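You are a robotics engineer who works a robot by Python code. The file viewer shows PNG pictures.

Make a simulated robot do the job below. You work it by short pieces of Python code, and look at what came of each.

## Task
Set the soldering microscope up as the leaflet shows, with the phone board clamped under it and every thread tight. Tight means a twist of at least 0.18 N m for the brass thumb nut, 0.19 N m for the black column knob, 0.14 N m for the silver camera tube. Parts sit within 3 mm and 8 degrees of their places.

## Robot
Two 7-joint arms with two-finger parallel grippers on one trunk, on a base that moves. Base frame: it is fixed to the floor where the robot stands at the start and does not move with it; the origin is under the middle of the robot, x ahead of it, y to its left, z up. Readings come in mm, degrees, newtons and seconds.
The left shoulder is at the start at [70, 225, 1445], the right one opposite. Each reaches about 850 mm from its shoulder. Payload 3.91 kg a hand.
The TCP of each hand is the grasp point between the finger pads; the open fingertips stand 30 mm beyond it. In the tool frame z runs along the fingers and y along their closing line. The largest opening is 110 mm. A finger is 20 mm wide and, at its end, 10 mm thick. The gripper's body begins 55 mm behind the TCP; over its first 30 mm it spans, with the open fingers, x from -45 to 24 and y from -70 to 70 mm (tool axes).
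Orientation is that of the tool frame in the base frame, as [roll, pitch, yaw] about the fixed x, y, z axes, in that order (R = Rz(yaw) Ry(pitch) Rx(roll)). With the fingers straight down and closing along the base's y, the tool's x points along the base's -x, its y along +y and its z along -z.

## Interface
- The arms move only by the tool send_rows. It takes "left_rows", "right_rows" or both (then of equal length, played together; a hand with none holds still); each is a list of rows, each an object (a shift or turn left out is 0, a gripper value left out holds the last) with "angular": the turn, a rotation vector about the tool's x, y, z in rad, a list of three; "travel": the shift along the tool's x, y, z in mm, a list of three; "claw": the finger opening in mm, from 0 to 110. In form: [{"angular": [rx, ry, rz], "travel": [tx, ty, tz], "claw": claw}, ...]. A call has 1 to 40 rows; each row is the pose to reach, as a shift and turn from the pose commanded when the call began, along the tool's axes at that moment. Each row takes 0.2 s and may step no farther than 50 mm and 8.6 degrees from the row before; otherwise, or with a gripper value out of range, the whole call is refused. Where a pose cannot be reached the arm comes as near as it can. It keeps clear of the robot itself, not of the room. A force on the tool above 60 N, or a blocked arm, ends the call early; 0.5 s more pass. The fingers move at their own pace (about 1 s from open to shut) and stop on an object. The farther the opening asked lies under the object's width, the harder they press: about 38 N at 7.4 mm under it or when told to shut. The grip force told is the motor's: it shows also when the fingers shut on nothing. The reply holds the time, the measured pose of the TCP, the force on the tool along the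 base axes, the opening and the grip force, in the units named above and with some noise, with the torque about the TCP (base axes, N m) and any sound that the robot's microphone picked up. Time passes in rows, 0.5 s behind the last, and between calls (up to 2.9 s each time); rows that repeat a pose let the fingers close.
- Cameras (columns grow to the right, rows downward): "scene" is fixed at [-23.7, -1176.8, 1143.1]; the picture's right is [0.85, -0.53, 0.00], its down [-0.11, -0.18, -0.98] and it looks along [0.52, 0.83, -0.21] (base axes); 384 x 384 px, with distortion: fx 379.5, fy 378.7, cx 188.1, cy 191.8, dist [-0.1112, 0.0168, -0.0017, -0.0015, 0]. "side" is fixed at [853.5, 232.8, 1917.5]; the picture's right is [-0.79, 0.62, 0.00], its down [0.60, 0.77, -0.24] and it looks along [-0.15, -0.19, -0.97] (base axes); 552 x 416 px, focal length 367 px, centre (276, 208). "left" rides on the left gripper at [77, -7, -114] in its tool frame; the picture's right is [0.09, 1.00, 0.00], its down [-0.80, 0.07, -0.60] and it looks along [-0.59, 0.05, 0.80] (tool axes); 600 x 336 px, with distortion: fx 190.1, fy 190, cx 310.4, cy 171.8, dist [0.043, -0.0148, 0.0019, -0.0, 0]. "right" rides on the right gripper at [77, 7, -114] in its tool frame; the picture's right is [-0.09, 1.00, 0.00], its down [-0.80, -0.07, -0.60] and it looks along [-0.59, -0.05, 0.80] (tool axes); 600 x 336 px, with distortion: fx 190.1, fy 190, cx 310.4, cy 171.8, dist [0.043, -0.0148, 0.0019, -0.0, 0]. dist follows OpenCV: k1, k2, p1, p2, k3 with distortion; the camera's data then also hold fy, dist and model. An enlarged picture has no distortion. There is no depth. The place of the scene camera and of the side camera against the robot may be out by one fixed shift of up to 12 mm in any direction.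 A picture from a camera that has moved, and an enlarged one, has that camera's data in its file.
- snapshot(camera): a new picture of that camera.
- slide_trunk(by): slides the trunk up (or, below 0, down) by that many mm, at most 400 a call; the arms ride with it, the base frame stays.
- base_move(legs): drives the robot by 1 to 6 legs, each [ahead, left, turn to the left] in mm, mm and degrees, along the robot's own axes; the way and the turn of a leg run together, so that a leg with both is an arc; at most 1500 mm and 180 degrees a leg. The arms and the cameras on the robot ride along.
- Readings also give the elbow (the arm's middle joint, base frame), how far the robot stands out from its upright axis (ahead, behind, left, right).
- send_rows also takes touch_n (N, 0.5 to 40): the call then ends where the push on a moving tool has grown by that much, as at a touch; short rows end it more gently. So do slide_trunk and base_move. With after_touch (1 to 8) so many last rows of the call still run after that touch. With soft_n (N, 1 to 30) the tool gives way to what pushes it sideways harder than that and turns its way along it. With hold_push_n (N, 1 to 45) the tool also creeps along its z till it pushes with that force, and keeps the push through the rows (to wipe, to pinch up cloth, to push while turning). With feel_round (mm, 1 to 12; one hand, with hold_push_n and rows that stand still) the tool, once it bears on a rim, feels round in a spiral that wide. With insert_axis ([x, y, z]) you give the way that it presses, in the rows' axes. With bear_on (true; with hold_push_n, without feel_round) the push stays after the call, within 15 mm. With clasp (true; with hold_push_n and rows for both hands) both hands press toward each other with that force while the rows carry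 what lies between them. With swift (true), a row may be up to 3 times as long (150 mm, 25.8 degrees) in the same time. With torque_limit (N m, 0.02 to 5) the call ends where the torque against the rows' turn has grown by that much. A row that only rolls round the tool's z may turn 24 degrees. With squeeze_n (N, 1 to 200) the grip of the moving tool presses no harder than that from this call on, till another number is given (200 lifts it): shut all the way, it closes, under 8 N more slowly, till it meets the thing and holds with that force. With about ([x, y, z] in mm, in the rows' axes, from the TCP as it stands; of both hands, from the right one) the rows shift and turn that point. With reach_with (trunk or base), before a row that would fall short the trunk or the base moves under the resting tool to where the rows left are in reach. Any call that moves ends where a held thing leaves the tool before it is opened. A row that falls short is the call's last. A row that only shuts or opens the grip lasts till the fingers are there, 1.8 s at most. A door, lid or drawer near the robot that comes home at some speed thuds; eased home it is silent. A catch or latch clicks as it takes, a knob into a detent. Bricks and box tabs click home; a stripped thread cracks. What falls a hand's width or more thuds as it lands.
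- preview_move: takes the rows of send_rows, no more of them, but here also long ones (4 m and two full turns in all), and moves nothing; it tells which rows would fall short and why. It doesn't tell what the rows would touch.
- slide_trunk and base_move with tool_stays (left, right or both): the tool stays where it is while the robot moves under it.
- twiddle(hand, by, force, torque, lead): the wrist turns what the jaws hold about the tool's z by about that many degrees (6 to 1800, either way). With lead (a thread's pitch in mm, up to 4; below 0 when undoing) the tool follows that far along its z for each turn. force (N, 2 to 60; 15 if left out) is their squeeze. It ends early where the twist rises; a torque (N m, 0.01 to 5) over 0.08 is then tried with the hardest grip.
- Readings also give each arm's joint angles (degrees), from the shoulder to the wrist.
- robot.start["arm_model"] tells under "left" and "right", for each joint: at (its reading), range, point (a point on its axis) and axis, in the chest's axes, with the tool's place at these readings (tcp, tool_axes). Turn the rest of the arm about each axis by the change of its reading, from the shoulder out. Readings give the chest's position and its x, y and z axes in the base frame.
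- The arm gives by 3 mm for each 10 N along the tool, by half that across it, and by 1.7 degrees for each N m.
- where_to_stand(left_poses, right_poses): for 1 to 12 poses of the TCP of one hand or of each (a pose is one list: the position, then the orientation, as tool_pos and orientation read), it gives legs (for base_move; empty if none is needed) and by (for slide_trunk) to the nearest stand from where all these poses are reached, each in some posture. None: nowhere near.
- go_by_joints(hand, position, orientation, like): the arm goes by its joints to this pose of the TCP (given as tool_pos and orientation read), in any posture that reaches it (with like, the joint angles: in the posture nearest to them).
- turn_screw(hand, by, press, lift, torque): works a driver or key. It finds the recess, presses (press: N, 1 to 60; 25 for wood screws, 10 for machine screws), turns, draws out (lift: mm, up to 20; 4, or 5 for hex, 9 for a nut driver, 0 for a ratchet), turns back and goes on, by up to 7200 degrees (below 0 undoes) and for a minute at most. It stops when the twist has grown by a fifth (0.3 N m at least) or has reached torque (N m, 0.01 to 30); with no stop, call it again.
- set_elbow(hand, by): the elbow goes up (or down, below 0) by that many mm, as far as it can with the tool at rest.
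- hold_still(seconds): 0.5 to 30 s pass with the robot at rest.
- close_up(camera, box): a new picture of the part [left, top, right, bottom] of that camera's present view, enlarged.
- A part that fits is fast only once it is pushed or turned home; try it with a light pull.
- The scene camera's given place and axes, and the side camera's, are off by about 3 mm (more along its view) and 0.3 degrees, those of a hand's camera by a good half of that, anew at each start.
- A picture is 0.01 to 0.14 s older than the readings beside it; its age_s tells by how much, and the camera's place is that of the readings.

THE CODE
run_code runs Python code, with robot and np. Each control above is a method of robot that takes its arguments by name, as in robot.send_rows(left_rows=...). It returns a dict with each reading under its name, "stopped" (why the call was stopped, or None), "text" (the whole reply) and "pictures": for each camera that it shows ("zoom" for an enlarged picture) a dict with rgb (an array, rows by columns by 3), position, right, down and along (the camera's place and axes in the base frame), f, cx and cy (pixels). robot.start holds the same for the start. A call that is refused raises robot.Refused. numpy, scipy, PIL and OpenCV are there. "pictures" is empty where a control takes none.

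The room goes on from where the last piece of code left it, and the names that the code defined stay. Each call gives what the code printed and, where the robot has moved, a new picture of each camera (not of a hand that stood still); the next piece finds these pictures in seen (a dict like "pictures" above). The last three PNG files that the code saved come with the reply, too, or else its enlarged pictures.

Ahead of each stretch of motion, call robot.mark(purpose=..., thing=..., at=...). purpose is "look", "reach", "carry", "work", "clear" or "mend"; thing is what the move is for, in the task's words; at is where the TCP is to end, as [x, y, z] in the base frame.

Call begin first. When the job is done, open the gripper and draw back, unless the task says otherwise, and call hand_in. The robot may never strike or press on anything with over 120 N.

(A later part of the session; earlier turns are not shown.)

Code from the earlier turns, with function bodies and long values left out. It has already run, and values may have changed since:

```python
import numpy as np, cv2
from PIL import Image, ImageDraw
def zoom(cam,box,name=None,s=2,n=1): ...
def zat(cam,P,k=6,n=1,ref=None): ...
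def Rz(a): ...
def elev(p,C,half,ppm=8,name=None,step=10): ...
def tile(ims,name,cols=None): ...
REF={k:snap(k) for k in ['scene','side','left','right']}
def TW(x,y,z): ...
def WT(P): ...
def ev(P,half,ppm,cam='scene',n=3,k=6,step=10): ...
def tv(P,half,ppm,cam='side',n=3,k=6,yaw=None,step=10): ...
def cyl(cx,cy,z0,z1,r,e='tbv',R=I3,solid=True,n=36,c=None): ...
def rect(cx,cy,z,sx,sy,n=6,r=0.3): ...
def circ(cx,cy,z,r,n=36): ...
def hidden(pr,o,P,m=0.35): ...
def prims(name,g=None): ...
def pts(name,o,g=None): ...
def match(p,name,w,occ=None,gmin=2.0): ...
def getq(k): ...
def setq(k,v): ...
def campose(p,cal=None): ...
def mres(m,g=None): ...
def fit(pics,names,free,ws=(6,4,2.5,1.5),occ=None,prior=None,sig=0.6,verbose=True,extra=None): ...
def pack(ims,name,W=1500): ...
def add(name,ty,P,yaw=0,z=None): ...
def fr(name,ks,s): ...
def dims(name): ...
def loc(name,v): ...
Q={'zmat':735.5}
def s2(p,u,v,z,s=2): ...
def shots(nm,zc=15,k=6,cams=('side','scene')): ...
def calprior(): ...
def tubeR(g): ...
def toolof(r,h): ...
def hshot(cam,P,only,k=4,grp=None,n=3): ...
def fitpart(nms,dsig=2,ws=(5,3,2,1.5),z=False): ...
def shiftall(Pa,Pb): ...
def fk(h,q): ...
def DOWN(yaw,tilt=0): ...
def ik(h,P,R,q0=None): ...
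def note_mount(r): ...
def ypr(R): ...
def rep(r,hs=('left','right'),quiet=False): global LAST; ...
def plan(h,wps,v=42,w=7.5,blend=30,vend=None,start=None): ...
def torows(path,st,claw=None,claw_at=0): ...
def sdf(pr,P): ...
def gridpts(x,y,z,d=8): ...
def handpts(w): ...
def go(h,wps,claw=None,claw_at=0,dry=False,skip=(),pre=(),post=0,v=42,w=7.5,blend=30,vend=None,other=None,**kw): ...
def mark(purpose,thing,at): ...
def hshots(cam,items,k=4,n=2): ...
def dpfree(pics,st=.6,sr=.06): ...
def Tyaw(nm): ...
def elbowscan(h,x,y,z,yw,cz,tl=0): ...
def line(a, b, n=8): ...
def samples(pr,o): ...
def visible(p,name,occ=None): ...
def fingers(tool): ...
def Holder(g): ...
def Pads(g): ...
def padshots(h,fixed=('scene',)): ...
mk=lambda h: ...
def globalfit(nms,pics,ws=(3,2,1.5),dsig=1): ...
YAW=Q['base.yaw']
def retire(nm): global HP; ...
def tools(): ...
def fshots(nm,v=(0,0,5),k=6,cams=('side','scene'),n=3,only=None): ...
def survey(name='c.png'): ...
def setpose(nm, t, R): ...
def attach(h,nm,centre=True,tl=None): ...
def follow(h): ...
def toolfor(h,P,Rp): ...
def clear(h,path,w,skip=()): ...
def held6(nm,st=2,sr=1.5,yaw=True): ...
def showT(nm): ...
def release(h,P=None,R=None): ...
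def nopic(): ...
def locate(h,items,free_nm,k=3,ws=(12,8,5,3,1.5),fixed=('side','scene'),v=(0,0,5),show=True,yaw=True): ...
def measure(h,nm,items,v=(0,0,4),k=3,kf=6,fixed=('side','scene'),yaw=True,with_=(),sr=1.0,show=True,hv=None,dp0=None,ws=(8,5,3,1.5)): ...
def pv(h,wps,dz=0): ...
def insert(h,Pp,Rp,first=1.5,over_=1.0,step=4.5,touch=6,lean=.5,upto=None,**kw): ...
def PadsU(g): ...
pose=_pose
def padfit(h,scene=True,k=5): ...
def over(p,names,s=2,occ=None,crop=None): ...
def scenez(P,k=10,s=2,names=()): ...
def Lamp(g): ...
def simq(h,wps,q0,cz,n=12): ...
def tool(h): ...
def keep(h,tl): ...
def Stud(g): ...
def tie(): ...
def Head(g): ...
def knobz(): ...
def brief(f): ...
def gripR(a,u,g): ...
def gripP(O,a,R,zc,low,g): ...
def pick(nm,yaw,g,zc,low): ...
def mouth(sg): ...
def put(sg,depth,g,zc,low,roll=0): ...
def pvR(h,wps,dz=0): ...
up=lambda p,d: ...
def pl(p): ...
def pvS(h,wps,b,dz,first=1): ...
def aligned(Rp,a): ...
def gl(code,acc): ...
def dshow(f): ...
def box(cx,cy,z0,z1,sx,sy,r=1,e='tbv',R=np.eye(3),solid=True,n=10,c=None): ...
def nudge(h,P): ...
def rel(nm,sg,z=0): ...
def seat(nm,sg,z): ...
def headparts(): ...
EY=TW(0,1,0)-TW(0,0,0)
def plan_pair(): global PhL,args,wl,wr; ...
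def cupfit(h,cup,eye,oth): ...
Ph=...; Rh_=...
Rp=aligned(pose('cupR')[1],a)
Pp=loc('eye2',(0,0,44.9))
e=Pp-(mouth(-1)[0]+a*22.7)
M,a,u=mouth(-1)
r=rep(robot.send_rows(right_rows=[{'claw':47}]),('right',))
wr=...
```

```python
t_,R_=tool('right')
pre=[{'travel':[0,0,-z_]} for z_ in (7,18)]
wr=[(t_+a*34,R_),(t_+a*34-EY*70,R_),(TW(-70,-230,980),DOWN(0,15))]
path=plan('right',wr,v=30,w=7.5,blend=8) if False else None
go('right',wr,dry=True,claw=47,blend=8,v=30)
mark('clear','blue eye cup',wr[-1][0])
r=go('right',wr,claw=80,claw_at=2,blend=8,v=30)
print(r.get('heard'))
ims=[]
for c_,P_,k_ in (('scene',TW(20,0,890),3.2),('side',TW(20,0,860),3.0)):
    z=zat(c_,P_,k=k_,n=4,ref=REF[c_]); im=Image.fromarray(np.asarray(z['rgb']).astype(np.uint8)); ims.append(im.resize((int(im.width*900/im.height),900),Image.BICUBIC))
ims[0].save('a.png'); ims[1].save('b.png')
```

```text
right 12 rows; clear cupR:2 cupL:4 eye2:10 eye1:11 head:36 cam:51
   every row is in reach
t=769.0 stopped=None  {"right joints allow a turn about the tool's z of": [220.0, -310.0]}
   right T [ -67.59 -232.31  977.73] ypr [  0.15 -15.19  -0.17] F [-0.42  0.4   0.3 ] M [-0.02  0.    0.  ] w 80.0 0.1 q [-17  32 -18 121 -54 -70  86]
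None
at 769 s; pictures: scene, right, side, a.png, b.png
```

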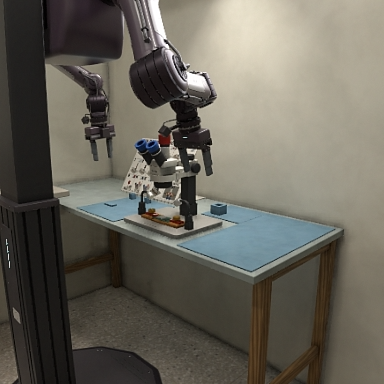

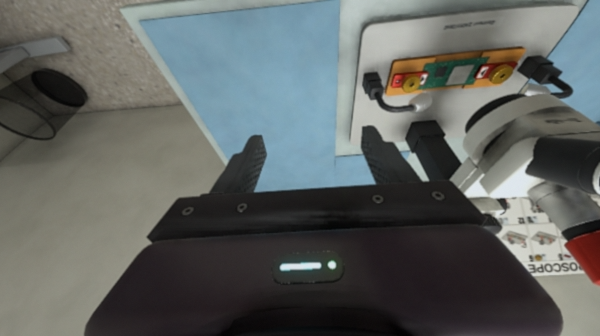

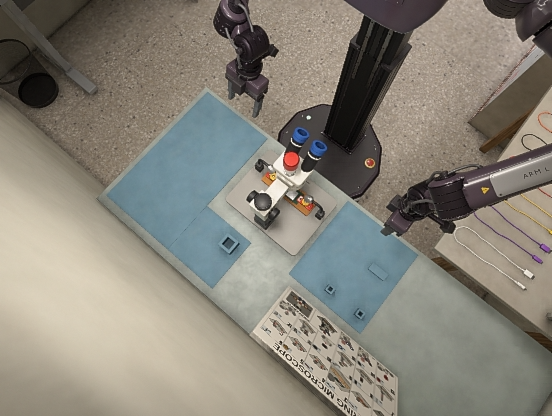

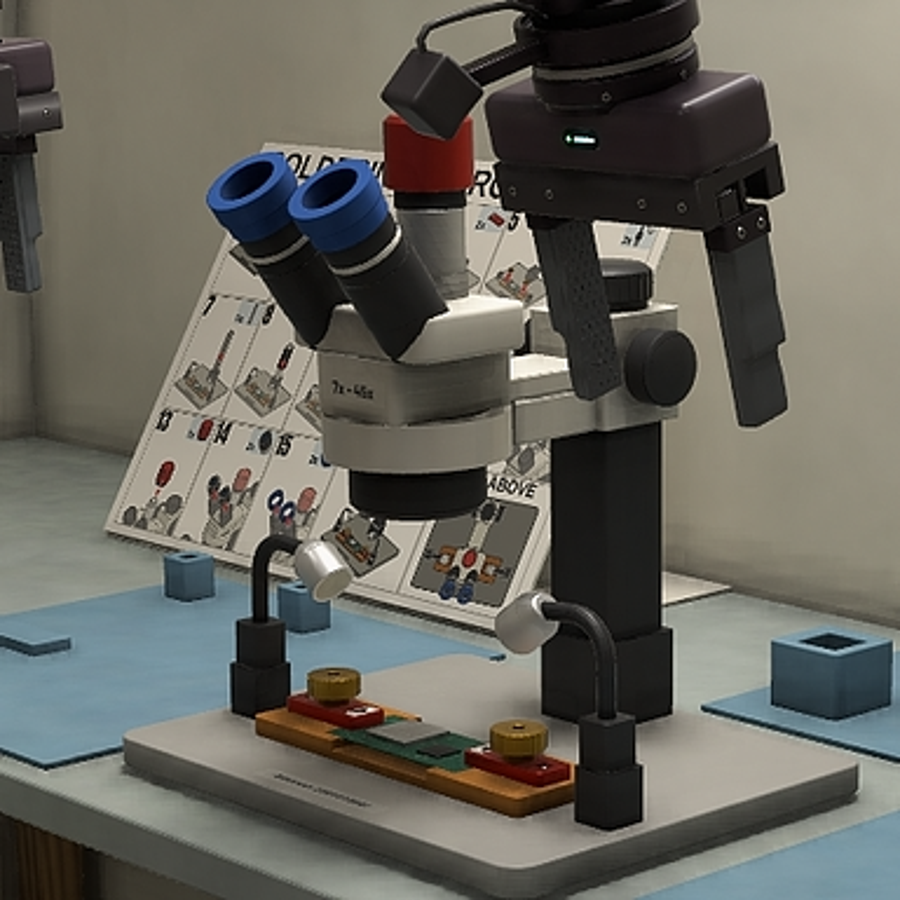

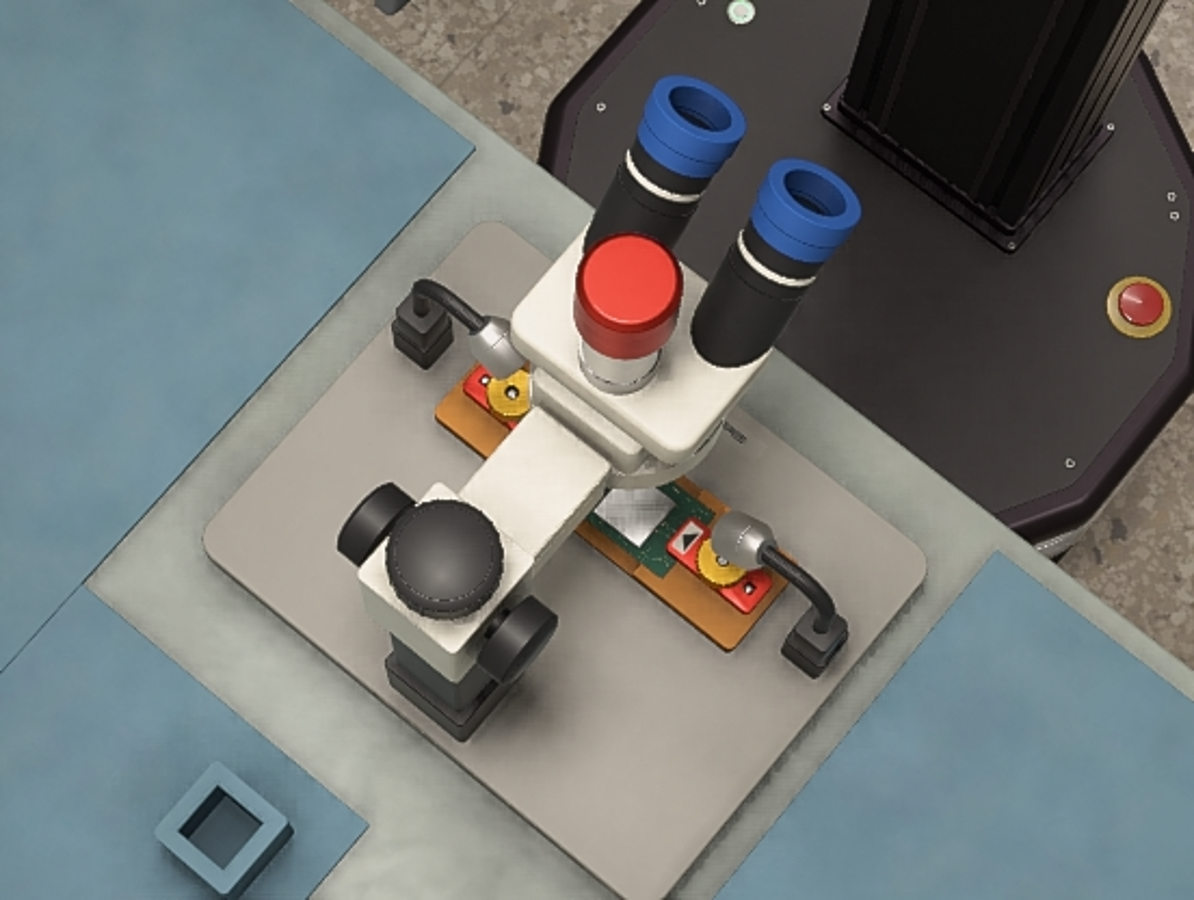

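```python
for nm,v,k in (('base',(0,0,5),3),('holder',(0,0,5),5),('board',(0,0,2),9),('clamp1',(0,0,3),10),('clamp2',(0,0,3),10),('lamp1',(0,0,20),8),('lamp2',(0,0,20),8),('arm',(-40,0,10),5),('head',(-10,0,100),6),('cam',(0,0,20),10),('cupL',(0,0,10),10),('cupR',(0,0,10),10)):
    P0,R0_=pose(nm); P0=P0.copy()
    fs=fshots(nm,v=v,k=k,n=2)
    fit(fs,[nm],held6(nm,1.5,1,yaw=nm not in('cam','cupL','cupR')),ws=(5,3,1.5),verbose=False)
    print('%-7s'%nm,'shift from as placed',np.round(Rz(YAW).T@(pose(nm)[0]-P0),1),end='  '); showT(nm)
rel('cupL',1);rel('cupR',-1)
print('cam on head',np.round(pose('head')[1].T@(pose('cam')[0]-pose('head')[0]),1))
ims=[scenez(TW(0,0,748),k=7,s=2),scenez(TW(-35,0,1000),k=8,s=2)]
z=zat('right',TW(0,0,745),k=4,n=3); ims.append(Image.fromarray(np.asarray(z['rgb']).astype(np.uint8)).resize((1200,672),Image.BICUBIC))
pack(ims,'a.png',W=1560)
```

```text
Traceback (most recent call last):
  File "code177", line 4, in <module>
    fit(fs,[nm],held6(nm,1.5,1,yaw=nm not in('cam','cupL','cupR')),ws=(5,3,1.5),verbose=False)
    ~~~^^^^^^^^^^^^^^^^^^^^^^^^^^^^^^^^^^^^^^^^^^^^^^^^^^^^^^^^^^^^^^^^^^^^^^^^^^^^^^^^^^^^^^^
KeyError: 'base.rx'
at 769 s; pictures: 3825_zoom.png, 3826_zoom.png, 3827_zoom.png
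```

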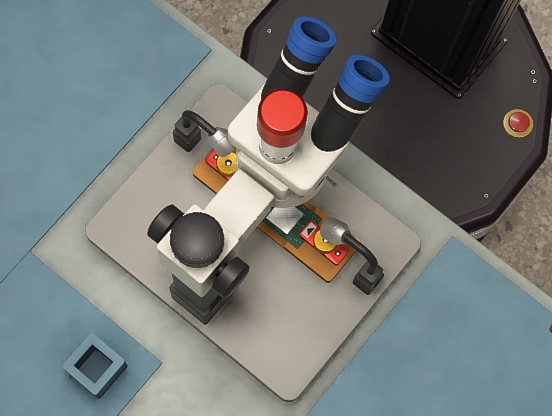

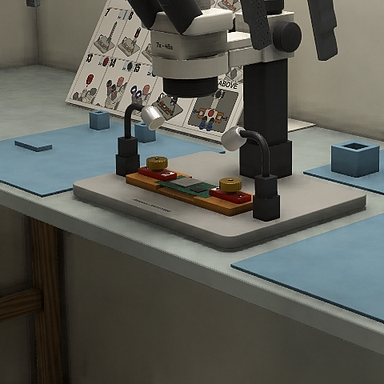

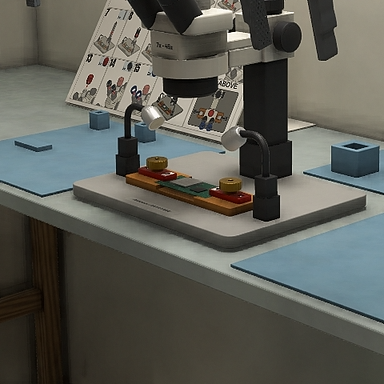

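```python
for nm,v,k in (('base',(0,0,5),3),('holder',(0,0,5),5),('board',(0,0,2),9),('clamp1',(0,0,3),10),('clamp2',(0,0,3),10),('lamp1',(0,0,20),8),('lamp2',(0,0,20),8),('arm',(-40,0,10),5),('head',(-10,0,100),6),('cam',(0,0,20),10),('cupL',(0,0,10),10),('cupR',(0,0,10),10)):
    P0=pose(nm)[0].copy()
    fs=fshots(nm,v=v,k=k,n=2)
    fr_={kk:vv for kk,vv in held6(nm,1.5,1,yaw=nm not in('cam','cupL','cupR')).items() if kk in Q}
    fit(fs,[nm],fr_,ws=(5,3,1.5),verbose=False)
    print('%-7s'%nm,'shift from as placed',np.round(Rz(YAW).T@(pose(nm)[0]-P0),1),end='  '); showT(nm)
rel('cupL',1);rel('cupR',-1)
print('cam on head',np.round(pose('head')[1].T@(pose('cam')[0]-pose('head')[0]),1))
ims=[scenez(TW(0,0,748),k=7,s=2),scenez(TW(-35,0,1000),k=8,s=2)]
z=zat('right',TW(0,0,745),k=4,n=3); ims.append(Image.fromarray(np.asarray(z['rgb']).astype(np.uint8)).resize((1200,672),Image.BICUBIC))
pack(ims,'a.png',W=1560)
```

```text
base    shift from as placed [-0.1 -0.2 -0.2]  base T [ -0.08  -0.17 737.72] yaw 0.05 lean x 0.00 y 0.00
holder  shift from as placed [-0.1 -0.1 -0.2]  holder T [  0.32   0.41 737.76] yaw -0.03 lean x 0.22 y -0.03
board   shift from as placed [-0.  -0.1 -0. ]  board T [  0.59   0.44 747.73] yaw 0.14 lean x -0.27 y -0.52
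clamp1  shift from as placed [ 0.1  0.2 -0. ]  clamp1 T [  0.14 -67.94 747.92] yaw -0.78 lean x 0.28 y 0.16
clamp2  shift from as placed [-0.8 -0.4  0.1]  clamp2 T [ -0.66  67.89 748.05] yaw -180.30 lean x 0.04 y 0.11
lamp1   shift from as placed [ 0.4 -0.5  0.3]  lamp1 T [  0.49 127.8  764.41] yaw -90.06 lean x -0.18 y -0.80
lamp2   shift from as placed [-0.1  0.8  0.3]  lamp2 T [  -0.06 -127.48  764.37] yaw 89.93 lean x -0.09 y 0.41
arm     shift from as placed [ 0.1  0.2 -0.1]  arm T [123.96  -0.33 893.18] yaw -0.03 lean x -1.06 y -0.22
head    shift from as placed [ 0.1 -0.2  0.3]  head T [ -1.44  -0.34 864.56] yaw 0.86 lean x -0.96 y -0.01
cam     shift from as placed [-0.1  0.1  0.2]  cam T [   9.07   -0.04 1007.34] yaw -12.10 lean x -0.66 y 0.00
cupL    shift from as placed [-0.   0.3 -0.1]  cupL T [ -65.03   28.06 1006.86] yaw -11.27 lean x -36.21 y -0.50
cupR    shift from as placed [0.  0.  0.1]  cupR T [ -64.2   -30.27 1006.86] yaw -12.01 lean x -36.27 y -0.45
cupL from the mouth (down-front, right, out) [ 0.19 -0.35 22.33] lean [ 0.26 -0.01]
cupR from the mouth (down-front, right, out) [ 0.24 -0.01 22.36] lean [ 0.31 -0.06]
cam on head [ 12.9   0.1 142.6]
at 769 s; pictures: a.png
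```

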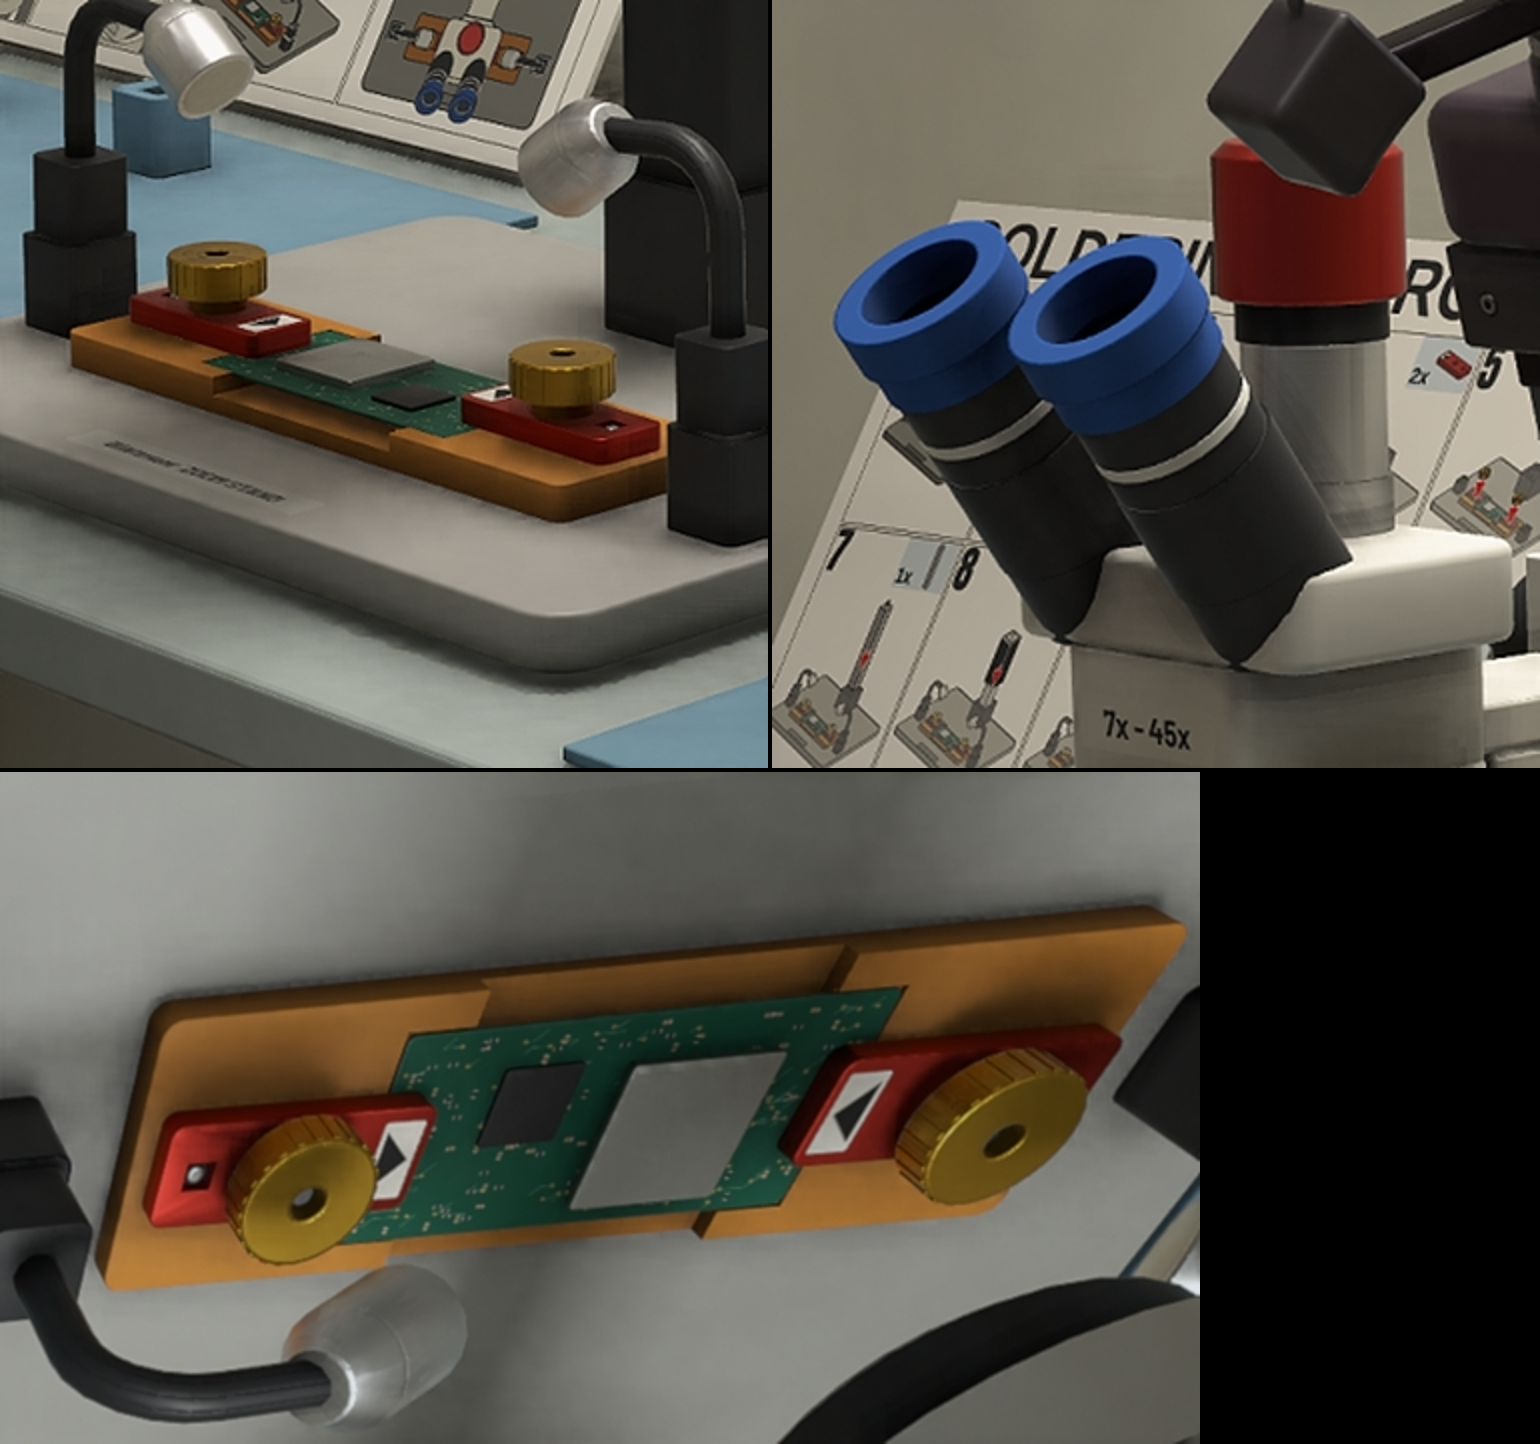

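Request:
hand_in()

```text
Handed in.
```

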